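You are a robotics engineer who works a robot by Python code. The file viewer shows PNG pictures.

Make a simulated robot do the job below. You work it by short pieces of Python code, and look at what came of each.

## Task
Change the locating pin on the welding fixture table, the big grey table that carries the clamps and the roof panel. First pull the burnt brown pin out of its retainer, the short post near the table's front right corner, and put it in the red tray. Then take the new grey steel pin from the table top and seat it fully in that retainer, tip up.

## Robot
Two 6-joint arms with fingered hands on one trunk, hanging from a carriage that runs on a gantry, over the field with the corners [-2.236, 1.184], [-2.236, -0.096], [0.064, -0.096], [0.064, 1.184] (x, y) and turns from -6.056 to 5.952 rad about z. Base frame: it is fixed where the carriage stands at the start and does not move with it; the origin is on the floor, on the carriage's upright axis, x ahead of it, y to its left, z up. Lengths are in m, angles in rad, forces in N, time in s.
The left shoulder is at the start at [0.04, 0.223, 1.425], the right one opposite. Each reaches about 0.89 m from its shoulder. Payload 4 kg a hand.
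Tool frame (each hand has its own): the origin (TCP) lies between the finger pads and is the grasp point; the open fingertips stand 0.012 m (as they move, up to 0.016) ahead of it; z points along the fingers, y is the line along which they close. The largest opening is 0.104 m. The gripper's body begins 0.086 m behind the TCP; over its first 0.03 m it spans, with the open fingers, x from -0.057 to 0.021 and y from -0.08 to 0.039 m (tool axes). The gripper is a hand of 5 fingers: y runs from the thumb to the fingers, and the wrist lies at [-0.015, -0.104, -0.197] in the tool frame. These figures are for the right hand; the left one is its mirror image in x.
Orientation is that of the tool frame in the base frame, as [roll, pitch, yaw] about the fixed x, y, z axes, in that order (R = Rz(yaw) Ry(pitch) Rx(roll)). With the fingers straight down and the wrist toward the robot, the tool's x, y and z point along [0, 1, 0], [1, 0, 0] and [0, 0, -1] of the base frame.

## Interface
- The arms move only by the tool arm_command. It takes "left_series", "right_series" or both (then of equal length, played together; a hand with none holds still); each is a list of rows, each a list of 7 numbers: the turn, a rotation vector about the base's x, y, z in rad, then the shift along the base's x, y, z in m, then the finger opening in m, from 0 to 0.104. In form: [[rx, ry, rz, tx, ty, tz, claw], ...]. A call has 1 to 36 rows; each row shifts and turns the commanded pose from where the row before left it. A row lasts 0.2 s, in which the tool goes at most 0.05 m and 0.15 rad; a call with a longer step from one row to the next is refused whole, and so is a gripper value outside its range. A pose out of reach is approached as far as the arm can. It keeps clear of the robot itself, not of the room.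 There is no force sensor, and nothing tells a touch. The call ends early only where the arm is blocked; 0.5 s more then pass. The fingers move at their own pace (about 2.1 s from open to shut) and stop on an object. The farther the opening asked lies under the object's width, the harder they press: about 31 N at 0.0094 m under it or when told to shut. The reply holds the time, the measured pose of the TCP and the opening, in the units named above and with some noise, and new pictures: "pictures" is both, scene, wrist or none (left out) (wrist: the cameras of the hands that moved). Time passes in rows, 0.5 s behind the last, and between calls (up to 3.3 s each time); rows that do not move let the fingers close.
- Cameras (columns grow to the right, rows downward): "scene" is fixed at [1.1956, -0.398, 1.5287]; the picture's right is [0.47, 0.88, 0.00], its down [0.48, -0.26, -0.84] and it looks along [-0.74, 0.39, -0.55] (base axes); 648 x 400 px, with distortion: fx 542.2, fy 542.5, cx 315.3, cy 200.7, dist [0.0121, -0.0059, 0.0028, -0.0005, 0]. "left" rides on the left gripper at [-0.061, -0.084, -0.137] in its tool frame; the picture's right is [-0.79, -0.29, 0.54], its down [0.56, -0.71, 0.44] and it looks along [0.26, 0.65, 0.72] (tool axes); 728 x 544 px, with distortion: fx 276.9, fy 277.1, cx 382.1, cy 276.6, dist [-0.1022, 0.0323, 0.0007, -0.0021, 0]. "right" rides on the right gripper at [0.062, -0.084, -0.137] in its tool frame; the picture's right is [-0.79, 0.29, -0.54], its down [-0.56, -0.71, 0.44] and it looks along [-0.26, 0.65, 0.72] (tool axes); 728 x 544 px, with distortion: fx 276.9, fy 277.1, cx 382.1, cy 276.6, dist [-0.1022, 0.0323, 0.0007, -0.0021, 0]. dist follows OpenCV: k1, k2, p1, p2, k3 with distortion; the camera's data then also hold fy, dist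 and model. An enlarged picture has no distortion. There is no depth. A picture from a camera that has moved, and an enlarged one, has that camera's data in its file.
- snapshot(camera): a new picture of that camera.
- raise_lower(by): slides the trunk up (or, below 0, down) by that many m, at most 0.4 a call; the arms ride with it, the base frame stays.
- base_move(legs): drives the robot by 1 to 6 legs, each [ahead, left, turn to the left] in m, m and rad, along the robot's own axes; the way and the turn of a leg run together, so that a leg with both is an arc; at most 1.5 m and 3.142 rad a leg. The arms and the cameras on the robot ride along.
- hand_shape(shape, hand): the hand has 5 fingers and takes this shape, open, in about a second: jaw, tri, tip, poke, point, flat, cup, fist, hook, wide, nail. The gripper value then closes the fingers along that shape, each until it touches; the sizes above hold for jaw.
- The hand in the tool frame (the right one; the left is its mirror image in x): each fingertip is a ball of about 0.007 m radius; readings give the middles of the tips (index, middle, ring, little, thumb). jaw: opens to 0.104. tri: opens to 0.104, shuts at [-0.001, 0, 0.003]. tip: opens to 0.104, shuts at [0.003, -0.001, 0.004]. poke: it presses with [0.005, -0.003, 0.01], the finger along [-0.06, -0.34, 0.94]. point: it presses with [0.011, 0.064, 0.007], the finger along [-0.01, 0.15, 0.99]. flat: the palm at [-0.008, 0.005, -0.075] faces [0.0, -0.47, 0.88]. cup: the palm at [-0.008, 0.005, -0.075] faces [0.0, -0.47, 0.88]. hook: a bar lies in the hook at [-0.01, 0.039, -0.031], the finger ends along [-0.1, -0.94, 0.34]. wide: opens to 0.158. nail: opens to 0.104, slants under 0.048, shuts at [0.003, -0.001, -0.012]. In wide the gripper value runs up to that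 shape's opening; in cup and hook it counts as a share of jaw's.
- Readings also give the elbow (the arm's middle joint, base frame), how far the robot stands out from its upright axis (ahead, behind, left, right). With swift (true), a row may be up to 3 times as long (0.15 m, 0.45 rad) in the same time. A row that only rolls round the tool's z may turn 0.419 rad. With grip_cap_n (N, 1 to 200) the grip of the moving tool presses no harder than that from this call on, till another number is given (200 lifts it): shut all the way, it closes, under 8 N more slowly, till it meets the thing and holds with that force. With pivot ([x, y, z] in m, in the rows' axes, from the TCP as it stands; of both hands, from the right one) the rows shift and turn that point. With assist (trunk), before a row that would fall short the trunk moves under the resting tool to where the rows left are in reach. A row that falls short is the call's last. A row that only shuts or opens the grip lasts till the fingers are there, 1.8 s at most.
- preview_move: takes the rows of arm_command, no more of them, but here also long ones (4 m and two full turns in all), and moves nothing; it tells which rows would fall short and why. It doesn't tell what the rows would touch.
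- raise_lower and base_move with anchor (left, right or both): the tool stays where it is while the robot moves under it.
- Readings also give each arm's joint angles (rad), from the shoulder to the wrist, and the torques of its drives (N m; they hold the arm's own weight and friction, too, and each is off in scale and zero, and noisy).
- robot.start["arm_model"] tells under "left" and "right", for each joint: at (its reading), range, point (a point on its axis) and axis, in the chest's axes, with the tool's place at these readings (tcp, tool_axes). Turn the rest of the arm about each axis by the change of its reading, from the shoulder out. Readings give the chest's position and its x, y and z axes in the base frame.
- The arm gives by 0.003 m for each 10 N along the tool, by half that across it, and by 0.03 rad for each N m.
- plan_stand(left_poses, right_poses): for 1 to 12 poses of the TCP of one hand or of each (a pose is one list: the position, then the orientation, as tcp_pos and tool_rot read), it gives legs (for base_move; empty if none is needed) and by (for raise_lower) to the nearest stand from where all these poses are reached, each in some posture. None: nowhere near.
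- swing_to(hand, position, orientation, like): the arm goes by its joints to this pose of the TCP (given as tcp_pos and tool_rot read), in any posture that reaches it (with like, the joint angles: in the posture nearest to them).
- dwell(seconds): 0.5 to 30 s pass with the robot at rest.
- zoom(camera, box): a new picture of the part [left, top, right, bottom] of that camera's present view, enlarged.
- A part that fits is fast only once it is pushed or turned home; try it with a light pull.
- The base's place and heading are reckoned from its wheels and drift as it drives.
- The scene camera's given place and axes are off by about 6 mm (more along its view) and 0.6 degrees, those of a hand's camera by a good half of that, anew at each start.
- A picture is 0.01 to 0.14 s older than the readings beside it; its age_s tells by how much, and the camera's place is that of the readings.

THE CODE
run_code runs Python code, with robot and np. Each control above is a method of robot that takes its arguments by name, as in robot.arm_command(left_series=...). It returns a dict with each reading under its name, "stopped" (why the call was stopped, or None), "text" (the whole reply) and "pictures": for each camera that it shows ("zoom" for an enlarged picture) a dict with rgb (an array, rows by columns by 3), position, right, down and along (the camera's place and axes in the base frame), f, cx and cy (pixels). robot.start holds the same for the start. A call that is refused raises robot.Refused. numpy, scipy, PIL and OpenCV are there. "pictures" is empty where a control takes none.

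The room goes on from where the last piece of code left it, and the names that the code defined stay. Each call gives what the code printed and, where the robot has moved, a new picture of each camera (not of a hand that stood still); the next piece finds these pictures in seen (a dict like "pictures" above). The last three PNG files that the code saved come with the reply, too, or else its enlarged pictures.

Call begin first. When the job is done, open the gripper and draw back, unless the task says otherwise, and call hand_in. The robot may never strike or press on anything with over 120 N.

Request:
begin()

```text
The code runs in /workdir/runs/start0.
clock: 0.0
left_tcp_pos: [0.2807, 0.3522, 1.0047]
left_tool_rot: [-3.141, 0.0, 1.572]
left_grip_width: 0.1039
left_shape: jaw
left_fingertips: [[-0.0108, 0.0574, 0.0022], [0.0102, 0.0595, 0.004], [0.0313, 0.0586, 0.0], [0.0549, 0.0552, -0.0186], [-0.0002, -0.0589, 0.0017]]
left_joint angles: [-0.895, 0.906, 0.0, 2.419, 0.03, -0.866, 0.885]
left_joint torques: [-0.51, 6.75, -0.28, 6.15, -1.18, 0.46, 0.0]
left_elbow: [-0.1055, 0.496, 1.2675]
right_tcp_pos: [0.5912, -0.4246, 1.1171]
right_tool_rot: [3.141, -0.001, 1.572]
right_grip_width: 0.1034
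right_shape: jaw
right_fingertips: [[0.0113, 0.0578, 0.0029], [-0.0092, 0.0592, 0.0033], [-0.0313, 0.0592, -0.0001], [-0.0553, 0.0553, -0.0179], [0.0, -0.0589, 0.0025]]
right_joint angles: [0.489, 0.463, 0.0, 1.667, 0.457, -1.499, 0.042]
right_joint torques: [16.22, 9.61, -0.62, 6.74, -0.7, 0.69, -0.16]
right_elbow: [0.2098, -0.3772, 1.1668]
trunk travel left (down, up): [-0.598, 0.202]
robot x, y, heading: [-0.0007, -0.0009, -0.001]
stands out: [0.668, 0.184, 0.575, 0.487]
chest position: [0.0012, 0.0001, 1.4253]
chest axes: [[1.0, 0.0, 0.0], [0.0, 1.0, 0.0], [0.0, 0.0, 1.0]]
at 0 s; pictures: scene, right, left
```

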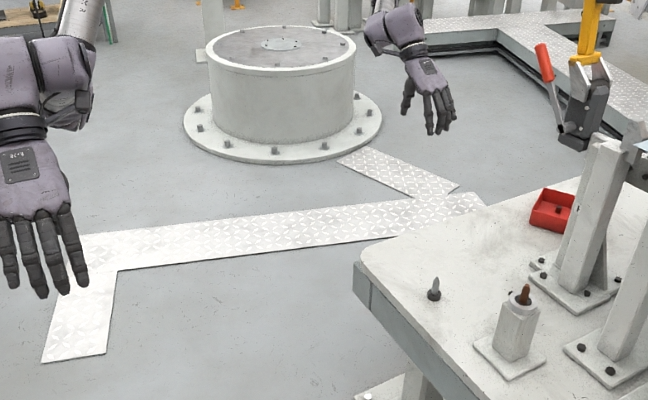

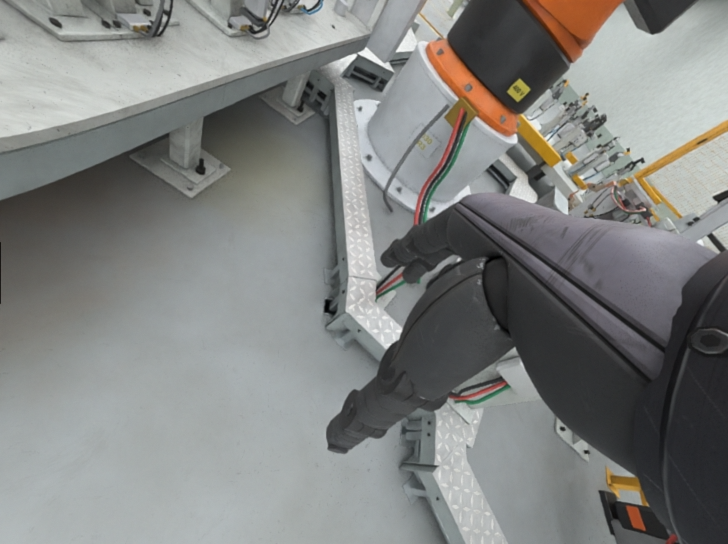

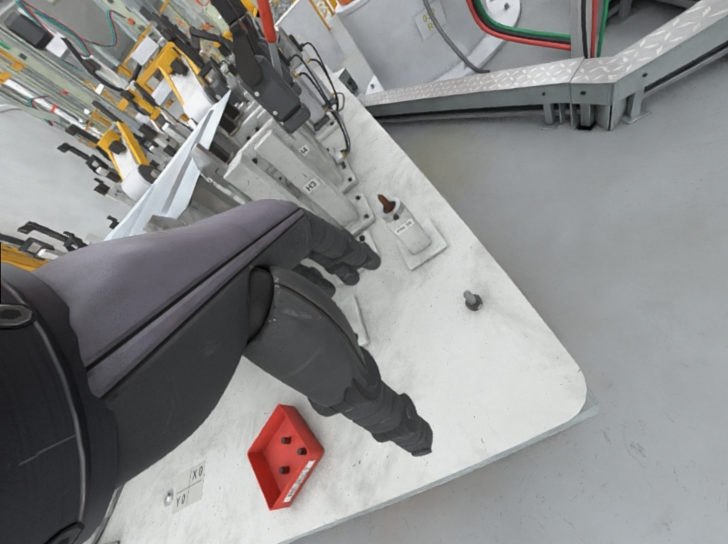

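```python
import pprint
pprint.pprint({k:v for k,v in robot.start.items() if k not in ('pictures','text')})
for k,p in robot.start['pictures'].items():
    print(k,{a:b for a,b in p.items() if a!='rgb'})
from PIL import Image
z1=robot.zoom(camera='scene',box=[410,250,570,390])
z2=robot.zoom(camera='left',box=[350,170,510,330])
z3=robot.zoom(camera='scene',box=[500,160,620,260])
for z in (z1,z2,z3):
    print({a:b for a,b in z['pictures']['zoom'].items() if a!='rgb'}, z['pictures']['zoom']['rgb'].shape)
```

```text
{'arm_model': {'left': {'at': [-0.8957,
                               0.90495,
                               0.0,
                               2.41833,
                               0.03037,
                               -0.86481,
                               0.88488],
                        'axis': [[0.0, -1.0, 0.0],
                                 [0.6249, 0.0, -0.7807],
                                 [0.0, 0.0, 0.0],
                                 [-0.614, -0.6177, -0.4915],
                                 [-0.7751, 0.5896, 0.2273],
                                 [-0.6182, -0.6332, -0.4657],
                                 [-0.6023, 0.0009, 0.7983]],
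                        'point': [[0.04, 0.1524, 0.0],
                                  [0.04, 0.223, 0.0],
                                  [-0.0098, 0.3042, -0.0398],
                                  [-0.107, 0.4936, -0.1564],
                                  [-0.0259, 0.4511, -0.2044],
                                  [0.1756, 0.3669, -0.2229],
                                  [0.2087, 0.3668, -0.2669]],
                        'range': [[-1.15192, 2.96706],
                                  [-0.40143, 2.56563],
                                  [0.0, 0.0],
                                  [0.03491, 2.51327],
                                  [-2.86234, 2.86234],
                                  [-2.00713, 2.00713],
                                  [-3.00197, 3.00197]],
                        'slides': [False,
                                   False,
                                   False,
                                   False,
                                   False,
                                   False,
                                   False],
                        'tcp': [0.2801, 0.3517, -0.4201],
                        'tool_axes': [[0.0007, 1.0, -0.0006],
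                                      [1.0, -0.0007, 0.0006],
                                      [0.0006, -0.0006, -1.0]]},
               'right': {'at': [0.48904,
                                0.46304,
                                0.0,
                                1.66644,
                                0.45797,
                                -1.49976,
                                0.04259],
                         'axis': [[0.0, -1.0, 0.0],
                                  [-0.8828, 0.0, -0.4697],
                                  [0.0, 0.0, 0.0],
                                  [-0.2098, -0.8947, 0.3944],
                                  [0.8387, 0.0427, 0.543],
                                  [0.034, -0.9991, 0.026],
                                  [0.6017, -0.0003, -0.7987]],
                         'point': [[0.04, -0.1523, 0.0],
                                   [0.04, -0.223, 0.0],
                                   [0.0834, -0.2691, -0.0815],
                                   [0.2113, -0.3767, -0.2576],
                                   [0.3094, -0.386, -0.2263],
                                   [0.4877, -0.4395, -0.1107],
                                   [0.5208, -0.4395, -0.1546]],
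                         'range': [[-1.15192, 2.96706],
                                   [-0.40143, 2.56563],
                                   [0.0, 0.0],
                                   [0.03491, 2.51327],
                                   [-2.86234, 2.86234],
                                   [-2.00713, 2.00713],
                                   [-3.00197, 3.00197]],
                         'slides': [False,
                                    False,
                                    False,
                                    False,
                                    False,
                                    False,
                                    False],
                         'tcp': [0.5921, -0.4246, -0.3079],
                         'tool_axes': [[0.0, 1.0, -0.0004],
                                       [1.0, 0.0, -0.0001],
                                       [-0.0001, -0.0004, -1.0]]}},
 'chest axes': [[1.0, 0.0, 0.0], [0.0, 1.0, 0.0], [0.0, 0.0, 1.0]],
 'chest position': [0.0012, 0.0001, 1.4253],
 'clock': 0.0,
 'left_elbow': [-0.1055, 0.496, 1.2675],
 'left_fingertips': [[-0.0108, 0.0574, 0.0022],
                     [0.0102, 0.0595, 0.004],
                     [0.0313, 0.0586, 0.0],
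                     [0.0549, 0.0552, -0.0186],
                     [-0.0002, -0.0589, 0.0017]],
 'left_grip_width': 0.1039,
 'left_joint angles': [-0.895, 0.906, 0.0, 2.419, 0.03, -0.866, 0.885],
 'left_joint torques': [-0.51, 6.75, -0.28, 6.15, -1.18, 0.46, 0.0],
 'left_shape': 'jaw',
 'left_tcp_pos': [0.2807, 0.3522, 1.0047],
 'left_tool_rot': [-3.141, 0.0, 1.572],
 'right_elbow': [0.2098, -0.3772, 1.1668],
 'right_fingertips': [[0.0113, 0.0578, 0.0029],
                      [-0.0092, 0.0592, 0.0033],
                      [-0.0313, 0.0592, -0.0001],
                      [-0.0553, 0.0553, -0.0179],
                      [0.0, -0.0589, 0.0025]],
 'right_grip_width': 0.1034,
 'right_joint angles': [0.489, 0.463, 0.0, 1.667, 0.457, -1.499, 0.042],
 'right_joint torques': [16.22, 9.61, -0.62, 6.74, -0.7, 0.69, -0.16],
 'right_shape': 'jaw',
 'right_tcp_pos': [0.5912, -0.4246, 1.1171],
 'right_tool_rot': [3.141, -0.001, 1.572],
 'robot x, y, heading': [-0.0007, -0.0009, -0.001],
 'stands out': [0.668, 0.184, 0.575, 0.487],
 'stopped': None,
 'trunk travel left (down, up)': [-0.598, 0.202]}
scene {'position': array([ 1.1956, -0.398 ,  1.5287]), 'right': array([0.4695, 0.8829, 0.    ]), 'down': array([ 0.4833, -0.257 , -0.8369]), 'along': array([-0.7389,  0.3929, -0.5474]), 'f': 542.2, 'cx': 315.3, 'cy': 200.7, 'fy': 542.5, 'dist': array([ 0.0121, -0.0059,  0.0028, -0.0005,  0.    ]), 'model': 'radial', 'age_s': 0.086}
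right {'position': array([ 0.5067, -0.3633,  1.2542]), 'right': array([ 0.2898, -0.7888,  0.542 ]), 'down': array([-0.7057, -0.5587, -0.4358]), 'along': array([ 0.6465, -0.2562, -0.7186]), 'f': 276.9, 'cx': 382.1, 'cy': 276.6, 'fy': 277.1, 'dist': array([-0.1022,  0.0323,  0.0007, -0.0021,  0.    ]), 'model': 'radial', 'age_s': 0.083}
left {'position': array([0.1968, 0.2898, 1.1422]), 'right': array([-0.2884, -0.7885, -0.5432]), 'down': array([-0.7057,  0.5584, -0.436 ]), 'along': array([ 0.6472,  0.2577, -0.7175]), 'f': 276.9, 'cx': 382.1, 'cy': 276.6, 'fy': 277.1, 'dist': array([-0.1022,  0.0323,  0.0007, -0.0021,  0.    ]), 'model': 'radial', 'age_s': 0.099}
{'position': array([ 1.1956, -0.398 ,  1.5287]), 'right': array([0.4695, 0.8829, 0.    ]), 'down': array([ 0.4833, -0.257 , -0.8369]), 'along': array([-0.7389,  0.3929, -0.5474]), 'f': 1545.7, 'cx': -173.0, 'cy': -139.3, 'age_s': 0.086} (398, 648, 3)
{'position': array([0.1968, 0.2898, 1.1422]), 'right': array([-0.2884, -0.7885, -0.5432]), 'down': array([-0.7057,  0.5584, -0.436 ]), 'along': array([ 0.6472,  0.2577, -0.7175]), 'f': 908.1, 'cx': 199.0, 'cy': 363.1, 'age_s': 0.099} (543, 728, 3)
{'position': array([ 1.1956, -0.398 ,  1.5287]), 'right': array([0.4695, 0.8829, 0.    ]), 'down': array([ 0.4833, -0.257 , -0.8369]), 'along': array([-0.7389,  0.3929, -0.5474]), 'f': 2155.6, 'cx': -647.4, 'cy': 163.1, 'age_s': 0.086} (398, 648, 3)
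at 0 s; pictures: 002_zoom.png, 003_zoom.png, 004_zoom.png
```

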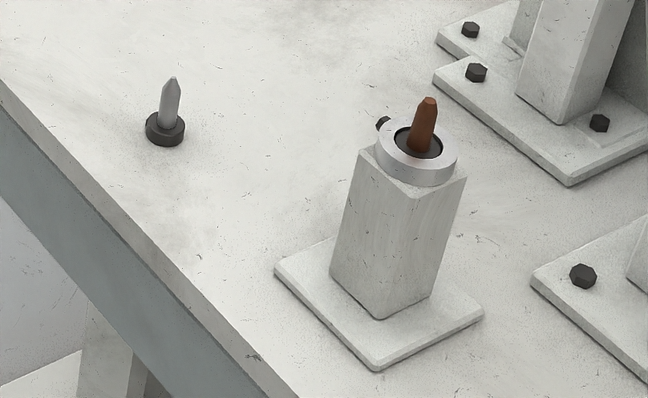

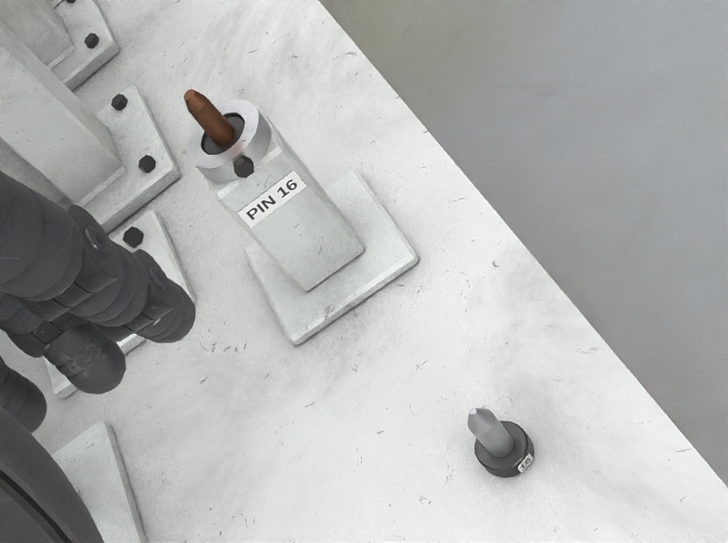

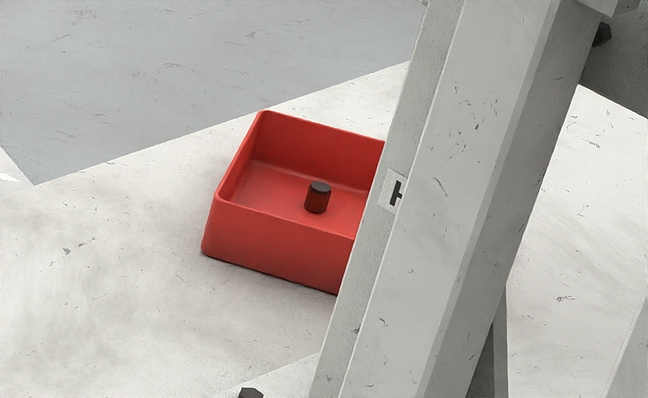

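```python
import cv2
from scipy.spatial.transform import Rotation as Rot
np.set_printoptions(precision=4,suppress=True)
def ray(c,u,v):
    f=c['f'];fy=c.get('fy',f)
    if 'dist' in c and c['dist'] is not None:
        K=np.array([[f,0,c['cx']],[0,fy,c['cy']],[0,0,1]])
        x,y=cv2.undistortPointsIter(np.array([[[u,v]]],float),K,np.array(c['dist'],float),None,None,(3,100,1e-9))[0,0]
    else:
        x=(u-c['cx'])/f;y=(v-c['cy'])/fy
    d=np.array(c['right'])*x+np.array(c['down'])*y+np.array(c['along'])
    return np.array(c['position'],float),d/np.linalg.norm(d)
def tri(*rs):
    A=np.zeros((3,3));b=np.zeros(3)
    for o,d in rs:
        M=np.eye(3)-np.outer(d,d);A+=M;b+=M@o
    p=np.linalg.solve(A,b)
    return p,[round(float(np.linalg.norm(np.cross(p-o,d))),4) for o,d in rs]
def onz(c,u,v,z):
    o,d=ray(c,u,v);return o+d*(z-o[2])/d[2]
def proj(c,p):
    q=np.array(p)-np.array(c['position'])
    x=q@c['right']/(q@c['along']);y=q@c['down']/(q@c['along'])
    if 'dist' in c:
        k1,k2,p1,p2,k3=c['dist'];r=x*x+y*y;s=1+k1*r+k2*r*r+k3*r**3
        x,y=x*s+2*p1*x*y+p2*(r+2*x*x),y*s+p1*(r+2*y*y)+2*p2*x*y
    return np.array([c['cx']+c['f']*x,c['cy']+c.get('fy',c['f'])*y])
Z1=z1['pictures']['zoom'];Z2=z2['pictures']['zoom'];Z3=z3['pictures']['zoom']
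S0=robot.start['pictures']['scene'];L0=robot.start['pictures']['left']
print('brown tip',tri(ray(Z1,430,99),ray(Z2,191,93)))
print('brown base',tri(ray(Z1,418,145),ray(Z2,222,134)))
print('grey tip',tri(ray(Z1,173,78),ray(Z2,473,411)))
print('grey collar top',tri(ray(Z1,165,125),ray(Z2,502,443)))
print('plate corner',tri(ray(Z1,275,267),ray(Z2,417,259)))
print('plate corner2',tri(ray(Z1,377,365),ray(Z2,354,172)))
for uv in [(280,405),(247,452),(270,508),(324,451)]:
    print('tray', [onz(L0,*uv,z) for z in (0.75,0.78)])
for uv in [(262,111),(216,196),(202,254)]:
    print('tray scene',[onz(Z3,*uv,z) for z in (0.75,0.78)])
```

```text
brown tip (array([0.6844, 0.3447, 0.8104]), [0.0014, 0.0014])
brown base (array([0.6857, 0.3457, 0.7688]), [0.0026, 0.0026])
grey tip (array([0.4678, 0.3152, 0.6733]), [0.0001, 0.0001])
grey collar top (array([0.4684, 0.3141, 0.6216]), [0.0, 0.0])
plate corner (array([0.6304, 0.2926, 0.617 ]), [0.0001, 0.0001])
plate corner2 (array([0.7375, 0.2929, 0.6208]), [0.0012, 0.0012])
tray [array([0.4254, 0.739 , 0.75  ]), array([0.4079, 0.7046, 0.78  ])]
tray [array([0.3709, 0.8465, 0.75  ]), array([0.3576, 0.8039, 0.78  ])]
tray [array([0.2602, 0.7827, 0.75  ]), array([0.2553, 0.745 , 0.78  ])]
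tray [array([0.3066, 0.6421, 0.75  ]), array([0.2982, 0.6151, 0.78  ])]
tray scene [array([0.3795, 0.7417, 0.75  ]), array([0.4109, 0.6978, 0.78  ])]
tray scene [array([0.4401, 0.6343, 0.75  ]), array([0.4692, 0.5945, 0.78  ])]
tray scene [array([0.4826, 0.5775, 0.75  ]), array([0.5101, 0.5399, 0.78  ])]
at 0 s; pictures: none, as the robot has not moved
```

```python
z4=robot.zoom(camera='scene',box=[448,0,648,200])
z5=robot.zoom(camera='left',box=[180,0,420,240])
z6=robot.zoom(camera='left',box=[220,390,360,520])
```

```text
at 0 s; pictures: 005_zoom.png, 006_zoom.png, 007_zoom.png
```

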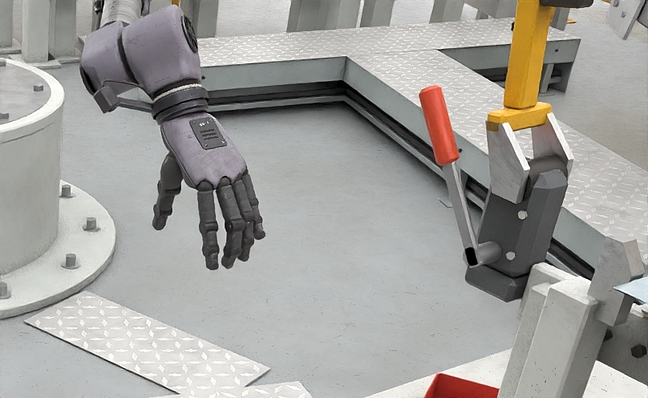

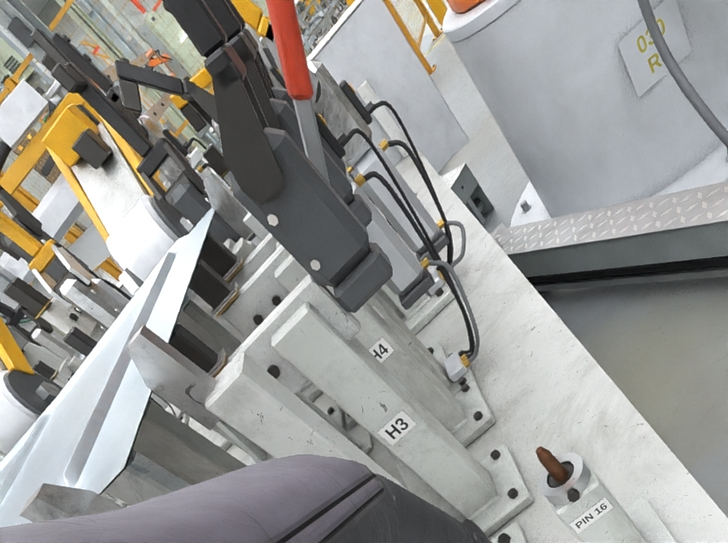

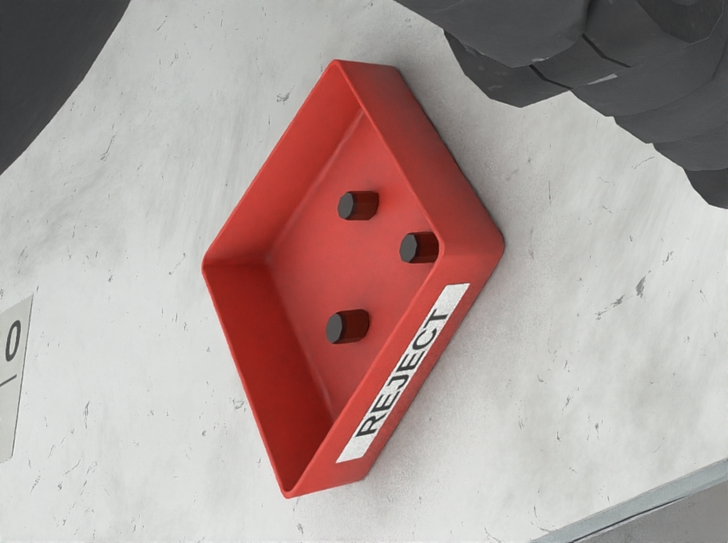

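```python
Z4,Z5,Z6=[z['pictures']['zoom'] for z in (z4,z5,z6)]
for zz in (0.64,0.65,0.66):
  print(zz)
  for uv in [(336,61),(203,267),(286,497),(442,257)]:
    print(' tray', onz(Z6,*uv,zz))
  for uv in [(262,111),(216,196)]:
    print(' tray scene',onz(Z3,*uv,zz))
print('handle low end',tri(ray(Z4,447,162),ray(Z5,302,98)))
print('clamp screw',tri(ray(Z4,511,256),ray(Z5,315,265)))
print('clamp end',tri(ray(Z4,468,277),ray(Z5,350,308)))
for nm,uv in dict(H3plate=(570,186),H3plate2=(433,78),H4plate=(531,279)).items(): print(nm,onz(Z1,*uv,0.615))
for uv in [(360,258),(402,235),(486,205),(400,310),(480,400)]: print('edge',onz(S0,*uv,0.606))
for uv in [(586,385),(570,420),(330,522),(450,207)]: print('edge L',onz(L0,*uv,0.606))
```

```text
0.64
 tray [0.4921 0.8674 0.64  ]
 tray [0.4135 1.0012 0.64  ]
 tray [0.2737 0.921  0.64  ]
 tray [0.3469 0.7878 0.64  ]
 tray scene [0.2642 0.9027 0.64  ]
 tray scene [0.3334 0.7801 0.64  ]
0.65
 tray [0.4863 0.8559 0.65  ]
 tray [0.4092 0.9871 0.65  ]
 tray [0.2722 0.9084 0.65  ]
 tray [0.3439 0.7779 0.65  ]
 tray scene [0.2747 0.8881 0.65  ]
 tray scene [0.3431 0.7669 0.65  ]
0.66
 tray [0.4804 0.8444 0.66  ]
 tray [0.4049 0.9729 0.66  ]
 tray [0.2707 0.8958 0.66  ]
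 tray [0.3409 0.7679 0.66  ]
 tray scene [0.2851 0.8735 0.66  ]
 tray scene [0.3528 0.7536 0.66  ]
handle low end (array([0.6113, 0.3339, 1.1581]), [0.046, 0.046])
clamp screw (array([0.6529, 0.3941, 1.087 ]), [0.0357, 0.0357])
clamp end (array([0.62  , 0.3896, 1.0587]), [0.031, 0.031])
H3plate [0.6759 0.5658 0.615 ]
H3plate2 [0.5267 0.5677 0.615 ]
H4plate [0.7301 0.4585 0.615 ]
edge [0.2532 0.2385 0.606 ]
edge [0.2219 0.398  0.606 ]
edge [0.2167 0.7161 0.606 ]
edge [0.4625 0.2196 0.606 ]
edge [0.741  0.2144 0.606 ]
edge L [0.2475 0.237  0.606 ]
edge L [0.2155 0.2869 0.606 ]
edge L [0.216  0.7847 0.606 ]
edge L [0.7428 0.2313 0.606 ]
at 0 s; pictures: none, as the robot has not moved
```

```python
ST=dict(robot.start)
def upd(r):
    global ST
    for k,v in r.items():
        if k not in('pictures','text'): ST[k]=v
    if r.get('stopped'): print('STOPPED',r['stopped'])
    return r
def Rm(rpy): return Rot.from_euler('xyz',rpy).as_matrix()
def pose(h): return np.array(ST[h+'_tcp_pos'],float),Rm(ST[h+'_tool_rot'])
RD=np.array([[0,1,0],[1,0,0],[0,0,-1.]])
def Rz(a): return Rot.from_rotvec([0,0,a]).as_matrix()
def Rx(a): return Rot.from_rotvec([a,0,0]).as_matrix()
def Ry(a): return Rot.from_rotvec([0,a,0]).as_matrix()
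GR={'left':0.104,'right':0.104}
def mkrows(h,p=None,R=None,g=None,step=0.03,rstep=0.1,p0=None,R0=None):
    a,b=pose(h)
    p0=a if p0 is None else p0; R0=b if R0 is None else R0
    dp=np.zeros(3) if p is None else np.array(p)-p0
    dr=np.zeros(3) if R is None else Rot.from_matrix(R@R0.T).as_rotvec()
    n=int(max(1,np.ceil(np.linalg.norm(dp)/step),np.ceil(np.linalg.norm(dr)/rstep)))
    g=GR[h] if g is None else g
    return [[*map(float,dr/n),*map(float,dp/n),float(g)] for i in range(n)]
def show(h):
    print(h,'pos',ST[h+'_tcp_pos'],'rot',ST[h+'_tool_rot'],'w',ST[h+'_grip_width'],'elbow',ST[h+'_elbow'],'\n  q',ST[h+'_joint angles'],'tau',ST[h+'_joint torques'],'chest',ST['chest position'])
def go(h,p=None,R=None,g=None,step=0.03,rstep=0.1,**kw):
    rows=mkrows(h,p,R,g,step,rstep)
    if g is not None: GR[h]=g
    for i in range(0,len(rows),36):
        r=upd(robot.arm_command(**{h+'_series':rows[i:i+36]},**kw))
        if r.get('stopped'): break
    show(h);return r
def pv(h,p=None,R=None):
    print(robot.preview_move(**{h+'_series':mkrows(h,p,R,None,0.045,0.14)})['text'])
pv('right',[0.55,-0.05,1.1],Rz(1.0)@RD)
pv('left',[0.685,0.345,0.79],RD)
pv('left',[0.468,0.315,0.64],RD)
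print(robot.plan_stand(left_poses=[[0.685,0.345,0.785,np.pi,0,np.pi/2],[0.685,0.345,0.88,np.pi,0,np.pi/2],[0.468,0.315,0.64,np.pi,0,np.pi/2],[0.468,0.315,0.88,np.pi,0,np.pi/2]])['text'])
```

```text
right hand would fall short: row 8, 9 (row 8: the arm would meet the robot's body; short by 0.016 m and 0.052 rad; another posture of the arm reaches the last pose; with assist the robot looks for a place from which the rows are in reach)
right fingertips at the last pose, as now bent (base frame): [[0.573, 0.005, 1.097], [0.591, -0.006, 1.096], [0.609, -0.017, 1.1], [0.627, -0.034, 1.118], [0.519, -0.1, 1.098]]
left hand would fall short: row 10, 11 (row 10: the arm is stretched; short by 0.008 m and 0.0 rad; the last pose is in reach with the trunk moved by -0.2 m; with assist the robot looks for a place from which the rows are in reach)
left fingertips at the last pose, as now bent (base frame): [[0.743, 0.333, 0.787], [0.744, 0.354, 0.786], [0.744, 0.375, 0.79], [0.74, 0.399, 0.808], [0.626, 0.344, 0.788]]
left hand would fall short: row 10 (row 10: the arm is stretched; short by 0.015 m and 0.0 rad; the last pose is in reach with the trunk moved by -0.1 m; with assist the robot looks for a place from which the rows are in reach)
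left fingertips at the last pose, as now bent (base frame): [[0.525, 0.304, 0.637], [0.526, 0.325, 0.636], [0.526, 0.346, 0.64], [0.522, 0.37, 0.658], [0.408, 0.315, 0.638]]
legs: [[0.0638, 0.0, 0.0]]
by: -0.3
at 0 s; pictures: scene
```

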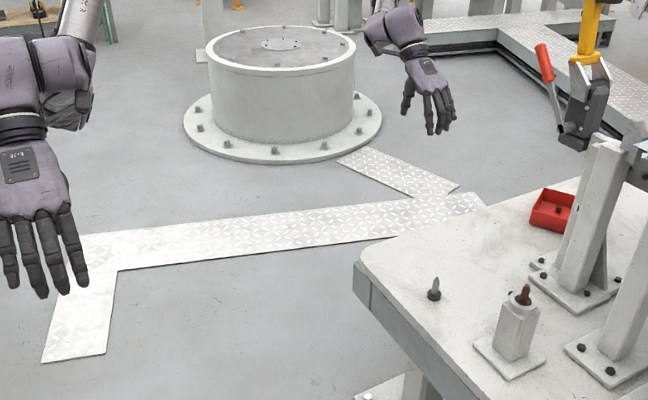

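```python
pv('left',[0.42,0.12,1.05],Rz(0.3)@RD)
r=go('left',[0.42,0.12,1.05],Rz(0.3)@RD)
```

```text
left hand would fall short: row 3, 4, 5, 6, 7 (row 3: the arm would meet the robot's body; short by 0.008 m and 0.0 rad; the last pose is in reach with the trunk moved by 0.2 m; with assist the robot looks for a place from which the rows are in reach)
left fingertips at the last pose, as now bent (base frame): [[0.478, 0.126, 1.047], [0.473, 0.146, 1.046], [0.467, 0.166, 1.05], [0.456, 0.188, 1.068], [0.363, 0.102, 1.048]]
left pos [0.339, 0.2565, 1.0239] rot [-3.141, 0.001, 1.689] w 0.1039 elbow [-0.0404, 0.1583, 1.0961] 
  q [-0.325, -0.192, 0.0, 2.428, -0.18, -1.44, -0.04] tau [2.78, -1.13, -0.11, 6.76, -0.66, 0.81, 0.01] chest [0.0012, 0.0001, 1.4253]
at 2 s; pictures: scene, left
```

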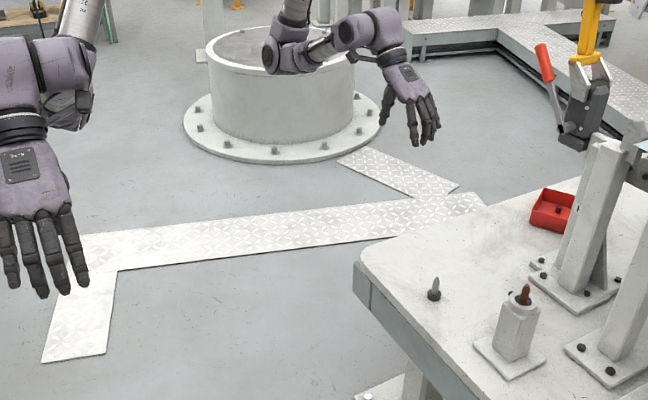

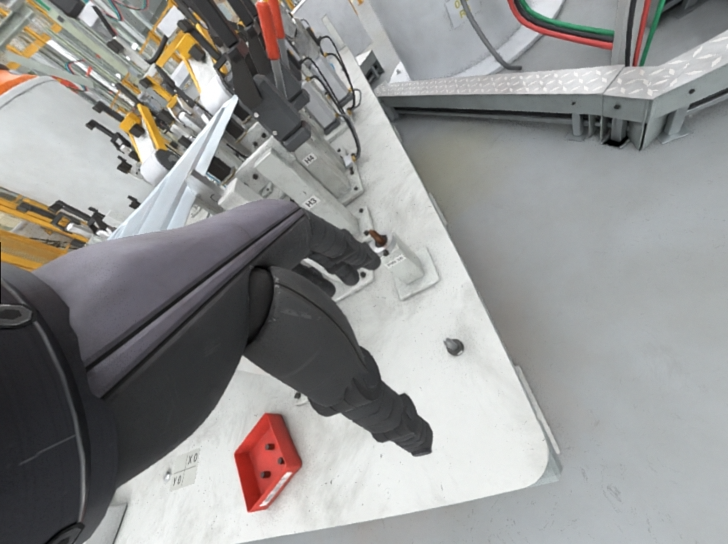

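```python
L1=seen['left']
z7=robot.zoom(camera='left',box=[180,0,420,240]);Z7=z7['pictures']['zoom']
z8=robot.zoom(camera='scene',box=[518,30,648,190]);Z8=z8['pictures']['zoom']
print(Z7['position'])
```

```text
[0.2627 0.1853 1.1593]
at 2 s; pictures: 016_zoom.png, 017_zoom.png
```

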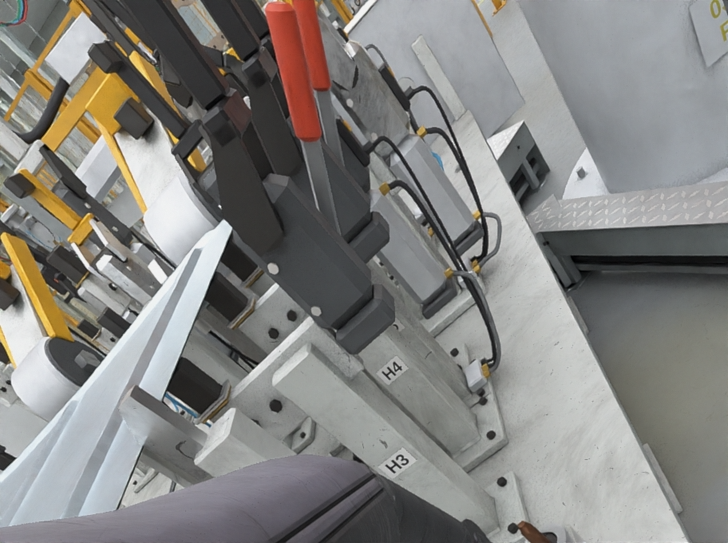

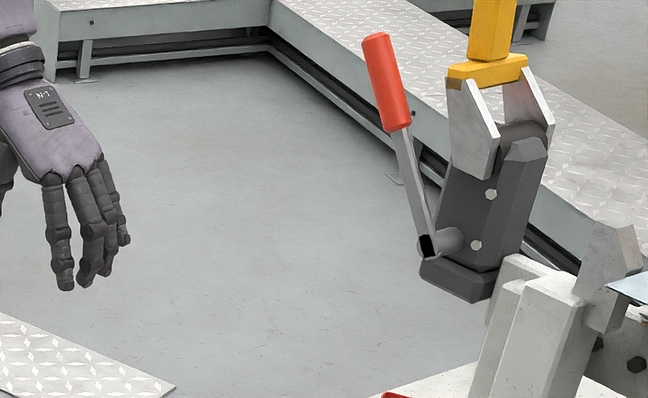

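```python
for nm,a,b in [('screw low',(315,265),(316,311)),('screw up',(273,220),(273,269)),('handle end',(302,98),(308,139)),('bottom corner',(350,310),(353,351)),('bottom corner2',(391,275),(395,316)),('H3 label',(398,428),(397,464)),('H3 top',(306,305),(310,345))]:
    print(nm,tri(ray(Z5,*a),ray(Z7,*b)))
print('H3 base',onz(Z2,120,170,0.617),onz(Z2,180,175,0.617),onz(Z2,135,88,0.617))
print('H2 base',onz(Z1,562,125,0.617),onz(Z1,517,92,0.617))
# scene clamp rays
for nm,uv in [('handle top',(376,40)),('bottom',(422,275)),('bottom2',(475,300)),('post top',(565,300))]:
    o,d=ray(Z8,*uv)
    print(nm,[ (o+d*(y-o[1])/d[1]).round(3) for y in (0.45,0.55,0.6,0.65)])
```

```text
screw low (array([0.9204, 0.4283, 1.0042]), [0.0005, 0.0005])
screw up (array([0.9153, 0.427 , 1.0553]), [0.0004, 0.0004])
handle end (array([0.9973, 0.3377, 1.0925]), [0.0003, 0.0003])
bottom corner (array([0.9404, 0.4385, 0.9463]), [0.0007, 0.0007])
bottom corner2 (array([0.958 , 0.3791, 0.9383]), [0.0001, 0.0001])
H3 label (array([0.9065, 0.4936, 0.8222]), [0.0001, 0.0001])
H3 top (array([0.9471, 0.4723, 0.9786]), [0.0012, 0.0012])
H3 base [0.9446 0.4785 0.617 ] [0.8786 0.425  0.617 ] [1.0428 0.4281 0.617 ]
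H2 base [0.6239 0.6171 0.617 ] [0.5762 0.6166 0.617 ]
handle top [array([0.501, 0.45 , 1.215]), array([0.419, 0.55 , 1.178]), array([0.378, 0.6  , 1.159]), array([0.337, 0.65 , 1.141])]
bottom [array([0.592, 0.45 , 1.058]), array([0.521, 0.55 , 1.002]), array([0.486, 0.6  , 0.974]), array([0.45 , 0.65 , 0.947])]
bottom2 [array([0.641, 0.45 , 1.059]), array([0.576, 0.55 , 1.003]), array([0.543, 0.6  , 0.976]), array([0.51 , 0.65 , 0.948])]
post top [array([0.706, 0.45 , 1.089]), array([0.649, 0.55 , 1.038]), array([0.62 , 0.6  , 1.012]), array([0.591, 0.65 , 0.986])]
at 2 s; pictures: none, as the robot has not moved
```

```python
from scipy.optimize import least_squares
AM=robot.start['arm_model']
def fk(h,q,chest=None,head=0):
    m=AM[h];R=np.eye(3);t=np.zeros(3);pts=[]
    for i in range(7):
        a=np.array(m['axis'][i]);p=np.array(m['point'][i])
        pts.append(R@p+t)
        if np.linalg.norm(a)<0.5: continue
        Ri=Rot.from_rotvec(a/np.linalg.norm(a)*(q[i]-m['at'][i])).as_matrix()
        t=t+R@(p-Ri@p);R=R@Ri
    P=R@np.array(m['tcp'])+t;RR=R@np.array(m['tool_axes']).T
    c=np.array(ST['chest position'] if chest is None else chest);H=Rz(head)
    return c+H@P,H@RR,[c+H@x for x in pts]
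def ik(h,p,R,q0,chest=None,head=0):
    idx=[0,1,3,4,5,6];rg=np.array(AM[h]['range'])[idx]
    def f(x):
        q=np.zeros(7);q[idx]=x;P,RR,_=fk(h,q,chest,head)
        return np.r_[P-p,0.3*Rot.from_matrix(RR@R.T).as_rotvec()]
    s=least_squares(f,np.clip(np.array(q0)[idx],rg[:,0]+1e-3,rg[:,1]-1e-3),bounds=(rg[:,0],rg[:,1]))
    q=np.zeros(7);q[idx]=s.x
    return q,np.linalg.norm(s.fun),fk(h,q,chest,head)[2][3]
print(fk('left',ST['left_joint angles'])[:2])
q0=[0.3,0.3,0,1.6,0,-1.3,0]
for ch in ([0.06,0,1.125],[0.06,-0.05,1.125],[0.06,0,1.2],[0.06,0.05,1.2]):
    print(ch)
    for p in ([0.685,0.345,0.785],[0.685,0.345,0.9],[0.468,0.315,0.645],[0.468,0.315,0.9],[0.3,0.33,0.85]):
        q,e,el=ik('left',np.array(p),RD,q0,ch);print('  ',p,q.round(2),round(e,4),el.round(3))
```

```text
(array([0.3388, 0.2575, 1.024 ]), array([[-0.12  ,  0.9928,  0.0028],
       [ 0.9928,  0.12  , -0.0012],
       [-0.0015,  0.0026, -1.    ]]))
[0.06, 0, 1.125]
   [0.685, 0.345, 0.785] [ 0.54  0.2   0.    1.56  0.2  -1.46 -0.  ] 0.0 [0.299 0.291 0.851]
   [0.685, 0.345, 0.9] [ 0.72  0.22  0.    1.66  0.22 -1.73  0.02] 0.0 [0.345 0.297 0.893]
   [0.468, 0.315, 0.645] [-0.23  0.2   0.    2.06  0.14 -1.18  0.1 ] 0.0 [0.053 0.291 0.79 ]
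   [0.468, 0.315, 0.9] [ 0.22  0.48  0.    2.51  0.48 -2.01  0.42] 0.0087 [0.197 0.381 0.834]
   [0.3, 0.33, 0.85] [-0.02 -0.06  0.    2.51 -0.25 -2.01 -0.15] 0.1289 [0.125 0.201 0.781]
[0.06, -0.05, 1.125]
   [0.685, 0.345, 0.785] [ 0.55  0.32  0.    1.51  0.32 -1.42 -0.02] 0.0 [0.296 0.282 0.862]
   [0.685, 0.345, 0.9] [ 0.73  0.35  0.    1.61  0.35 -1.69  0.01] 0.0 [0.337 0.291 0.903]
   [0.468, 0.315, 0.645] [-0.26  0.42  0.    2.03  0.29 -1.09  0.21] 0.0 [0.047 0.313 0.814]
   [0.468, 0.315, 0.9] [-0.1   1.26  0.    2.51  0.8  -1.37  0.9 ] 0.0114 [0.12  0.501 1.018]
   [0.3, 0.33, 0.85] [-1.11  1.22  0.    2.51 -0.38 -0.97  1.43] 0.1189 [0.006 0.496 1.045]
[0.06, 0, 1.2]
   [0.685, 0.345, 0.785] [ 0.47  0.18  0.    1.43  0.19 -1.25 -0.03] 0.0 [0.28  0.284 0.912]
   [0.685, 0.345, 0.9] [ 0.59  0.21  0.    1.61  0.21 -1.56  0.01] 0.0 [0.314 0.294 0.938]
   [0.468, 0.315, 0.645] [-0.23  0.15  0.    1.83  0.12 -0.95  0.05] 0.0 [0.052 0.275 0.862]
   [0.468, 0.315, 0.9] [-0.    0.39  0.    2.46  0.32 -1.76  0.31] 0.0 [0.13  0.355 0.882]
   [0.3, 0.33, 0.85] [-1.15  1.19  0.    2.51 -0.32 -0.88  1.39] 0.0429 [-0.006  0.542  1.12 ]
[0.06, 0.05, 1.2]
   [0.685, 0.345, 0.785] [ 0.46  0.06  0.    1.45  0.06 -1.27 -0.01] 0.0 [0.28  0.294 0.906]
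   [0.685, 0.345, 0.9] [ 0.59  0.07  0.    1.63  0.07 -1.58  0.  ] 0.0 [0.317 0.297 0.933]
   [0.468, 0.315, 0.645] [-0.22 -0.02  0.    1.84 -0.01 -0.97 -0.01] 0.0 [0.054 0.266 0.858]
   [0.468, 0.315, 0.9] [ 0.1  -0.04  0.    2.44 -0.04 -1.89 -0.03] 0.0 [0.166 0.258 0.861]
   [0.3, 0.33, 0.85] [-0.57  0.04  0.    2.51 -0.03 -1.32  0.05] 0.0798 [-0.059  0.287  0.894]
at 2 s; pictures: none, as the robot has not moved
```

```python
def safe_go(h,p=None,R=None,g=None,**kw):
    t=robot.preview_move(**{h+'_series':mkrows(h,p,R,None,0.045,0.14)})['text']
    if 'would fall short' in t:
        print('NOT MOVED:',t);return None
    return go(h,p,R,g,**kw)
r=safe_go('left',[0.42,0.32,1.06],RD)
if r is not None:
    r=upd(robot.raise_lower(by=-0.22));show('left')
    r=upd(robot.base_move(legs=[[0.05,-0.02,0]]));show('left');show('right');print(ST['robot x, y, heading'])
```

```text
left pos [0.4194, 0.3214, 1.0605] rot [-3.136, 0.002, 1.576] w 0.1039 elbow [0.0392, 0.3325, 1.0975] 
  q [-0.089, 0.332, 0.0, 2.306, 0.243, -1.548, 0.227] tau [6.36, 5.35, -0.24, 6.71, -0.97, 0.8, 0.04] chest [0.0011, -0.0001, 1.4253]
left pos [0.4193, 0.3213, 0.8412] rot [-3.14, 0.001, 1.578] w 0.1039 elbow [0.0397, 0.3324, 0.8774] 
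  q [-0.093, 0.33, 0.0, 2.307, 0.239, -1.545, 0.225] tau [6.06, 4.86, -0.07, 6.28, -0.95, 0.83, -0.05] chest [0.0004, 0.0015, 1.2046]
left pos [0.4691, 0.3007, 0.8404] rot [-3.14, 0.001, 1.578] w 0.1039 elbow [0.09, 0.3146, 0.8798] 
  q [-0.093, 0.328, 0.0, 2.306, 0.237, -1.545, 0.223] tau [6.22, 5.1, -0.32, 6.43, -0.86, 0.82, 0.02] chest [0.0484, -0.0186, 1.2059]
right pos [0.6412, -0.4441, 0.8966] rot [3.141, -0.001, 1.572] w 0.104 elbow [0.26, -0.3967, 0.9495] 
  q [0.489, 0.463, 0.0, 1.665, 0.457, -1.497, 0.042] tau [15.83, 9.39, -0.45, 6.81, -0.72, 0.75, -0.16] chest [0.0484, -0.0186, 1.2059]
[0.0496, -0.0178, -0.005]
at 8 s; pictures: scene, right, left
```

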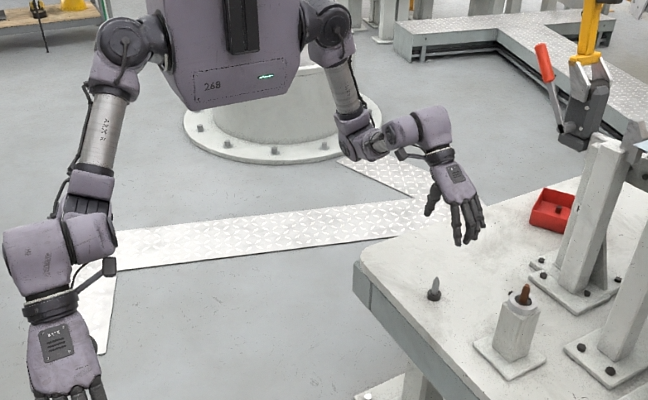

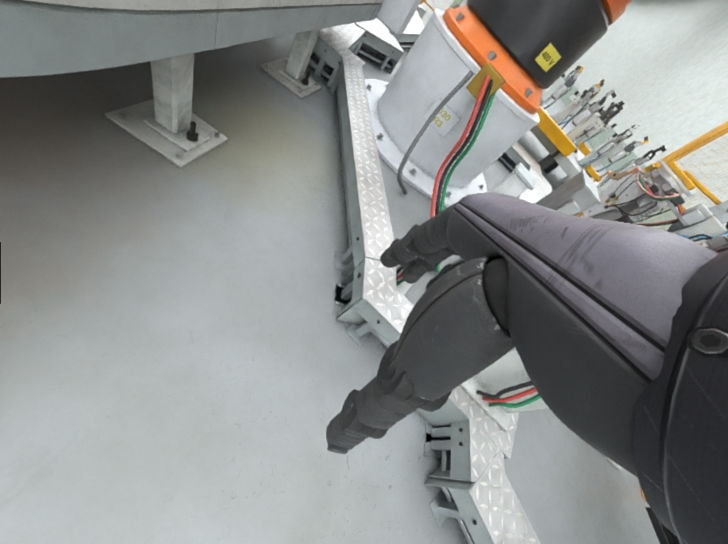

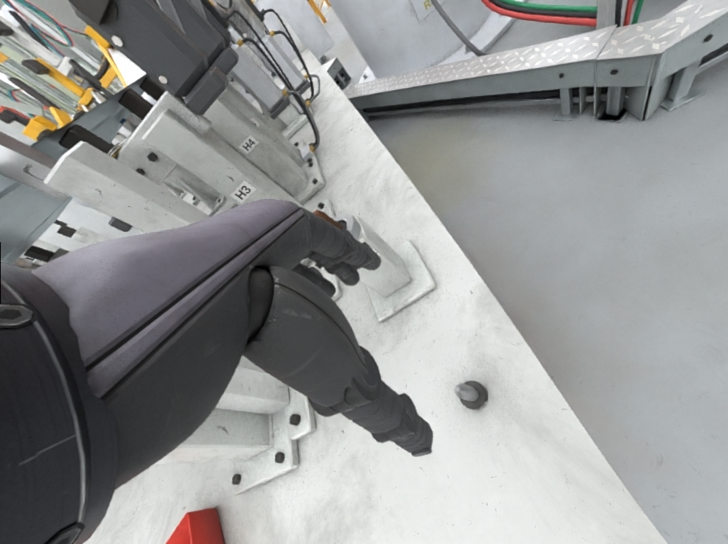

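```python
A1=robot.zoom(camera='left',box=[440,365,504,425])['pictures']['zoom']
r=upd(robot.hand_shape(shape='tri',hand='left'))
for g in (0.06,0.03,0.016):
    r=upd(robot.arm_command(left_series=[[0,0,0,0,0,0,g]]))
    print(g,ST['left_grip_width'],ST['left_fingertips'])
GR['left']=0.016
```

```text
0.06 0.0514 [[-0.0093, 0.0347, 0.0038], [0.0098, 0.0338, 0.0042], [0.0258, -0.0074, -0.0565], [0.042, -0.0101, -0.0632], [-0.0005, -0.0295, 0.0029]]
0.03 0.0293 [[-0.0064, 0.0208, 0.004], [0.0099, 0.0206, 0.0042], [0.026, -0.007, -0.0547], [0.0418, -0.0091, -0.0618], [-0.0002, -0.021, 0.0029]]
0.016 0.0157 [[-0.0057, 0.0098, 0.0023], [0.0096, 0.0077, 0.0007], [0.0262, -0.0071, -0.0581], [0.0424, -0.0084, -0.0649], [-0.0011, -0.0028, -0.0001]]
at 13 s; pictures: scene, left, 023_zoom.png
```

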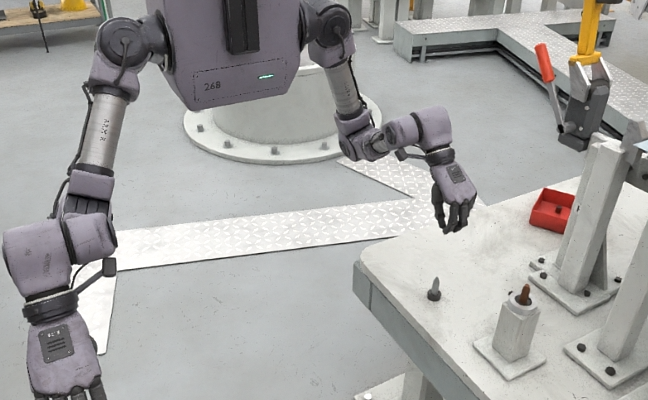

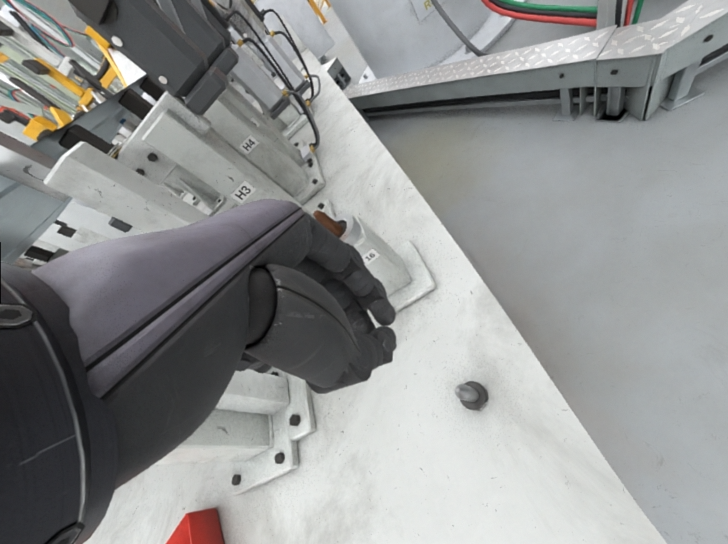

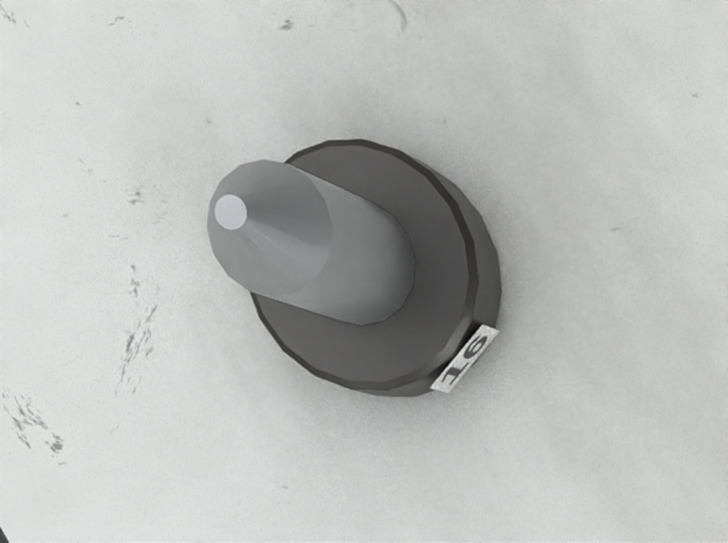

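```python
r=upd(robot.dwell(seconds=1));print(ST['left_grip_width'],ST['left_fingertips'])
r=safe_go('left',[0.50,0.32,0.89],RD,g=0.06)
r=safe_go('left',[0.66,0.345,0.89],RD,g=0.06)
c=robot.snapshot(camera='left')['pictures']['left']
def zoomat(cam,p,half,c=None):
    c=c or robot.snapshot(camera=cam)['pictures'][cam]
    u,v=proj(c,p);H,W=c['rgb'].shape[:2];hv=half*H/W
    b=[int(max(0,u-half)),int(max(0,v-hv)),int(min(W,u+half)),int(min(H,v+hv))]
    return robot.zoom(camera=cam,box=b)['pictures']['zoom']
B1=zoomat('left',[0.685,0.345,0.78],60,c)
print({a:b for a,b in B1.items() if a!='rgb'})
```

```text
0.0153 [[-0.0067, 0.0149, 0.004], [0.0104, 0.0152, 0.0038], [0.026, -0.0065, -0.0554], [0.0413, -0.0095, -0.0621], [0.0001, -0.0166, 0.0032]]
left pos [0.4987, 0.3189, 0.891] rot [-3.139, 0.001, 1.57] w 0.0578 elbow [0.1416, 0.354, 0.8995] 
  q [0.068, 0.45, 0.0, 2.288, 0.375, -1.655, 0.29] tau [8.06, 6.5, -0.2, 5.92, -0.97, 0.79, -0.04] chest [0.0485, -0.0196, 1.2062]
left pos [0.6602, 0.3463, 0.8898] rot [-3.137, 0.003, 1.568] w 0.0583 elbow [0.282, 0.2987, 0.9354] 
  q [0.532, 0.276, 0.0, 1.642, 0.278, -1.531, 0.017] tau [15.36, 4.76, -0.27, 7.07, -0.78, 0.79, -0.01] chest [0.0488, -0.0194, 1.2062]
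{'position': array([0.5759, 0.2846, 1.026 ]), 'right': array([-0.2941, -0.7889, -0.5396]), 'down': array([-0.7059,  0.5598, -0.4338]), 'along': array([ 0.6443,  0.2533, -0.7215]), 'f': 1605.1, 'cx': 33.6, 'cy': -118.5, 'age_s': 0.072}
at 16 s; pictures: scene, left, 035_zoom.png
```

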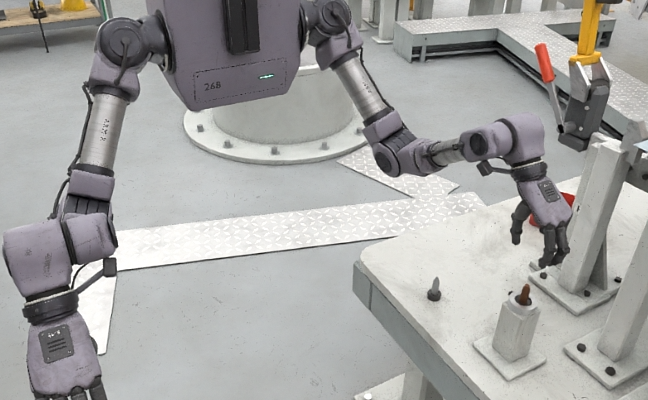

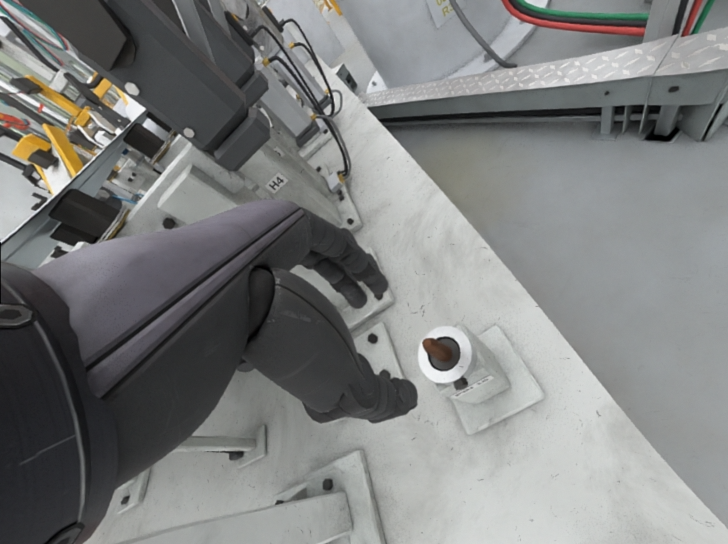

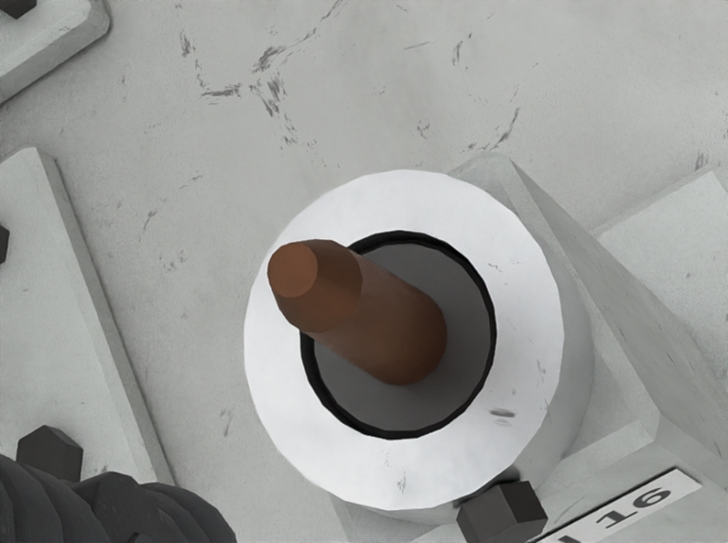

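```python
r=safe_go('left',[0.62,0.40,0.87],RD)
B2=zoomat('left',[0.685,0.345,0.78],60)
r=safe_go('left',[0.72,0.345,0.87],RD)
B3=zoomat('left',[0.685,0.345,0.78],60)
SC1=robot.zoom(camera='scene',box=[490,278,560,322])['pictures']['zoom']
```

```text
left pos [0.6184, 0.4, 0.8677] rot [3.134, -0.005, 1.576] w 0.0583 elbow [0.2291, 0.3627, 0.9304] 
  q [0.368, 0.476, 0.0, 1.744, 0.454, -1.442, 0.082] tau [13.97, 7.72, -0.17, 6.33, -0.85, 0.66, 0.0] chest [0.0487, -0.0192, 1.2062]
left pos [0.72, 0.3431, 0.8718] rot [-3.139, -0.001, 1.57] w 0.0583 elbow [0.3298, 0.2726, 0.9669] 
  q [0.696, 0.204, 0.0, 1.312, 0.209, -1.368, -0.056] tau [18.19, 4.25, -0.21, 7.68, -0.72, 0.79, 0.04] chest [0.0483, -0.0192, 1.2061]
at 19 s; pictures: scene, left, 040_zoom.png, 044_zoom.png, 045_zoom.png
```

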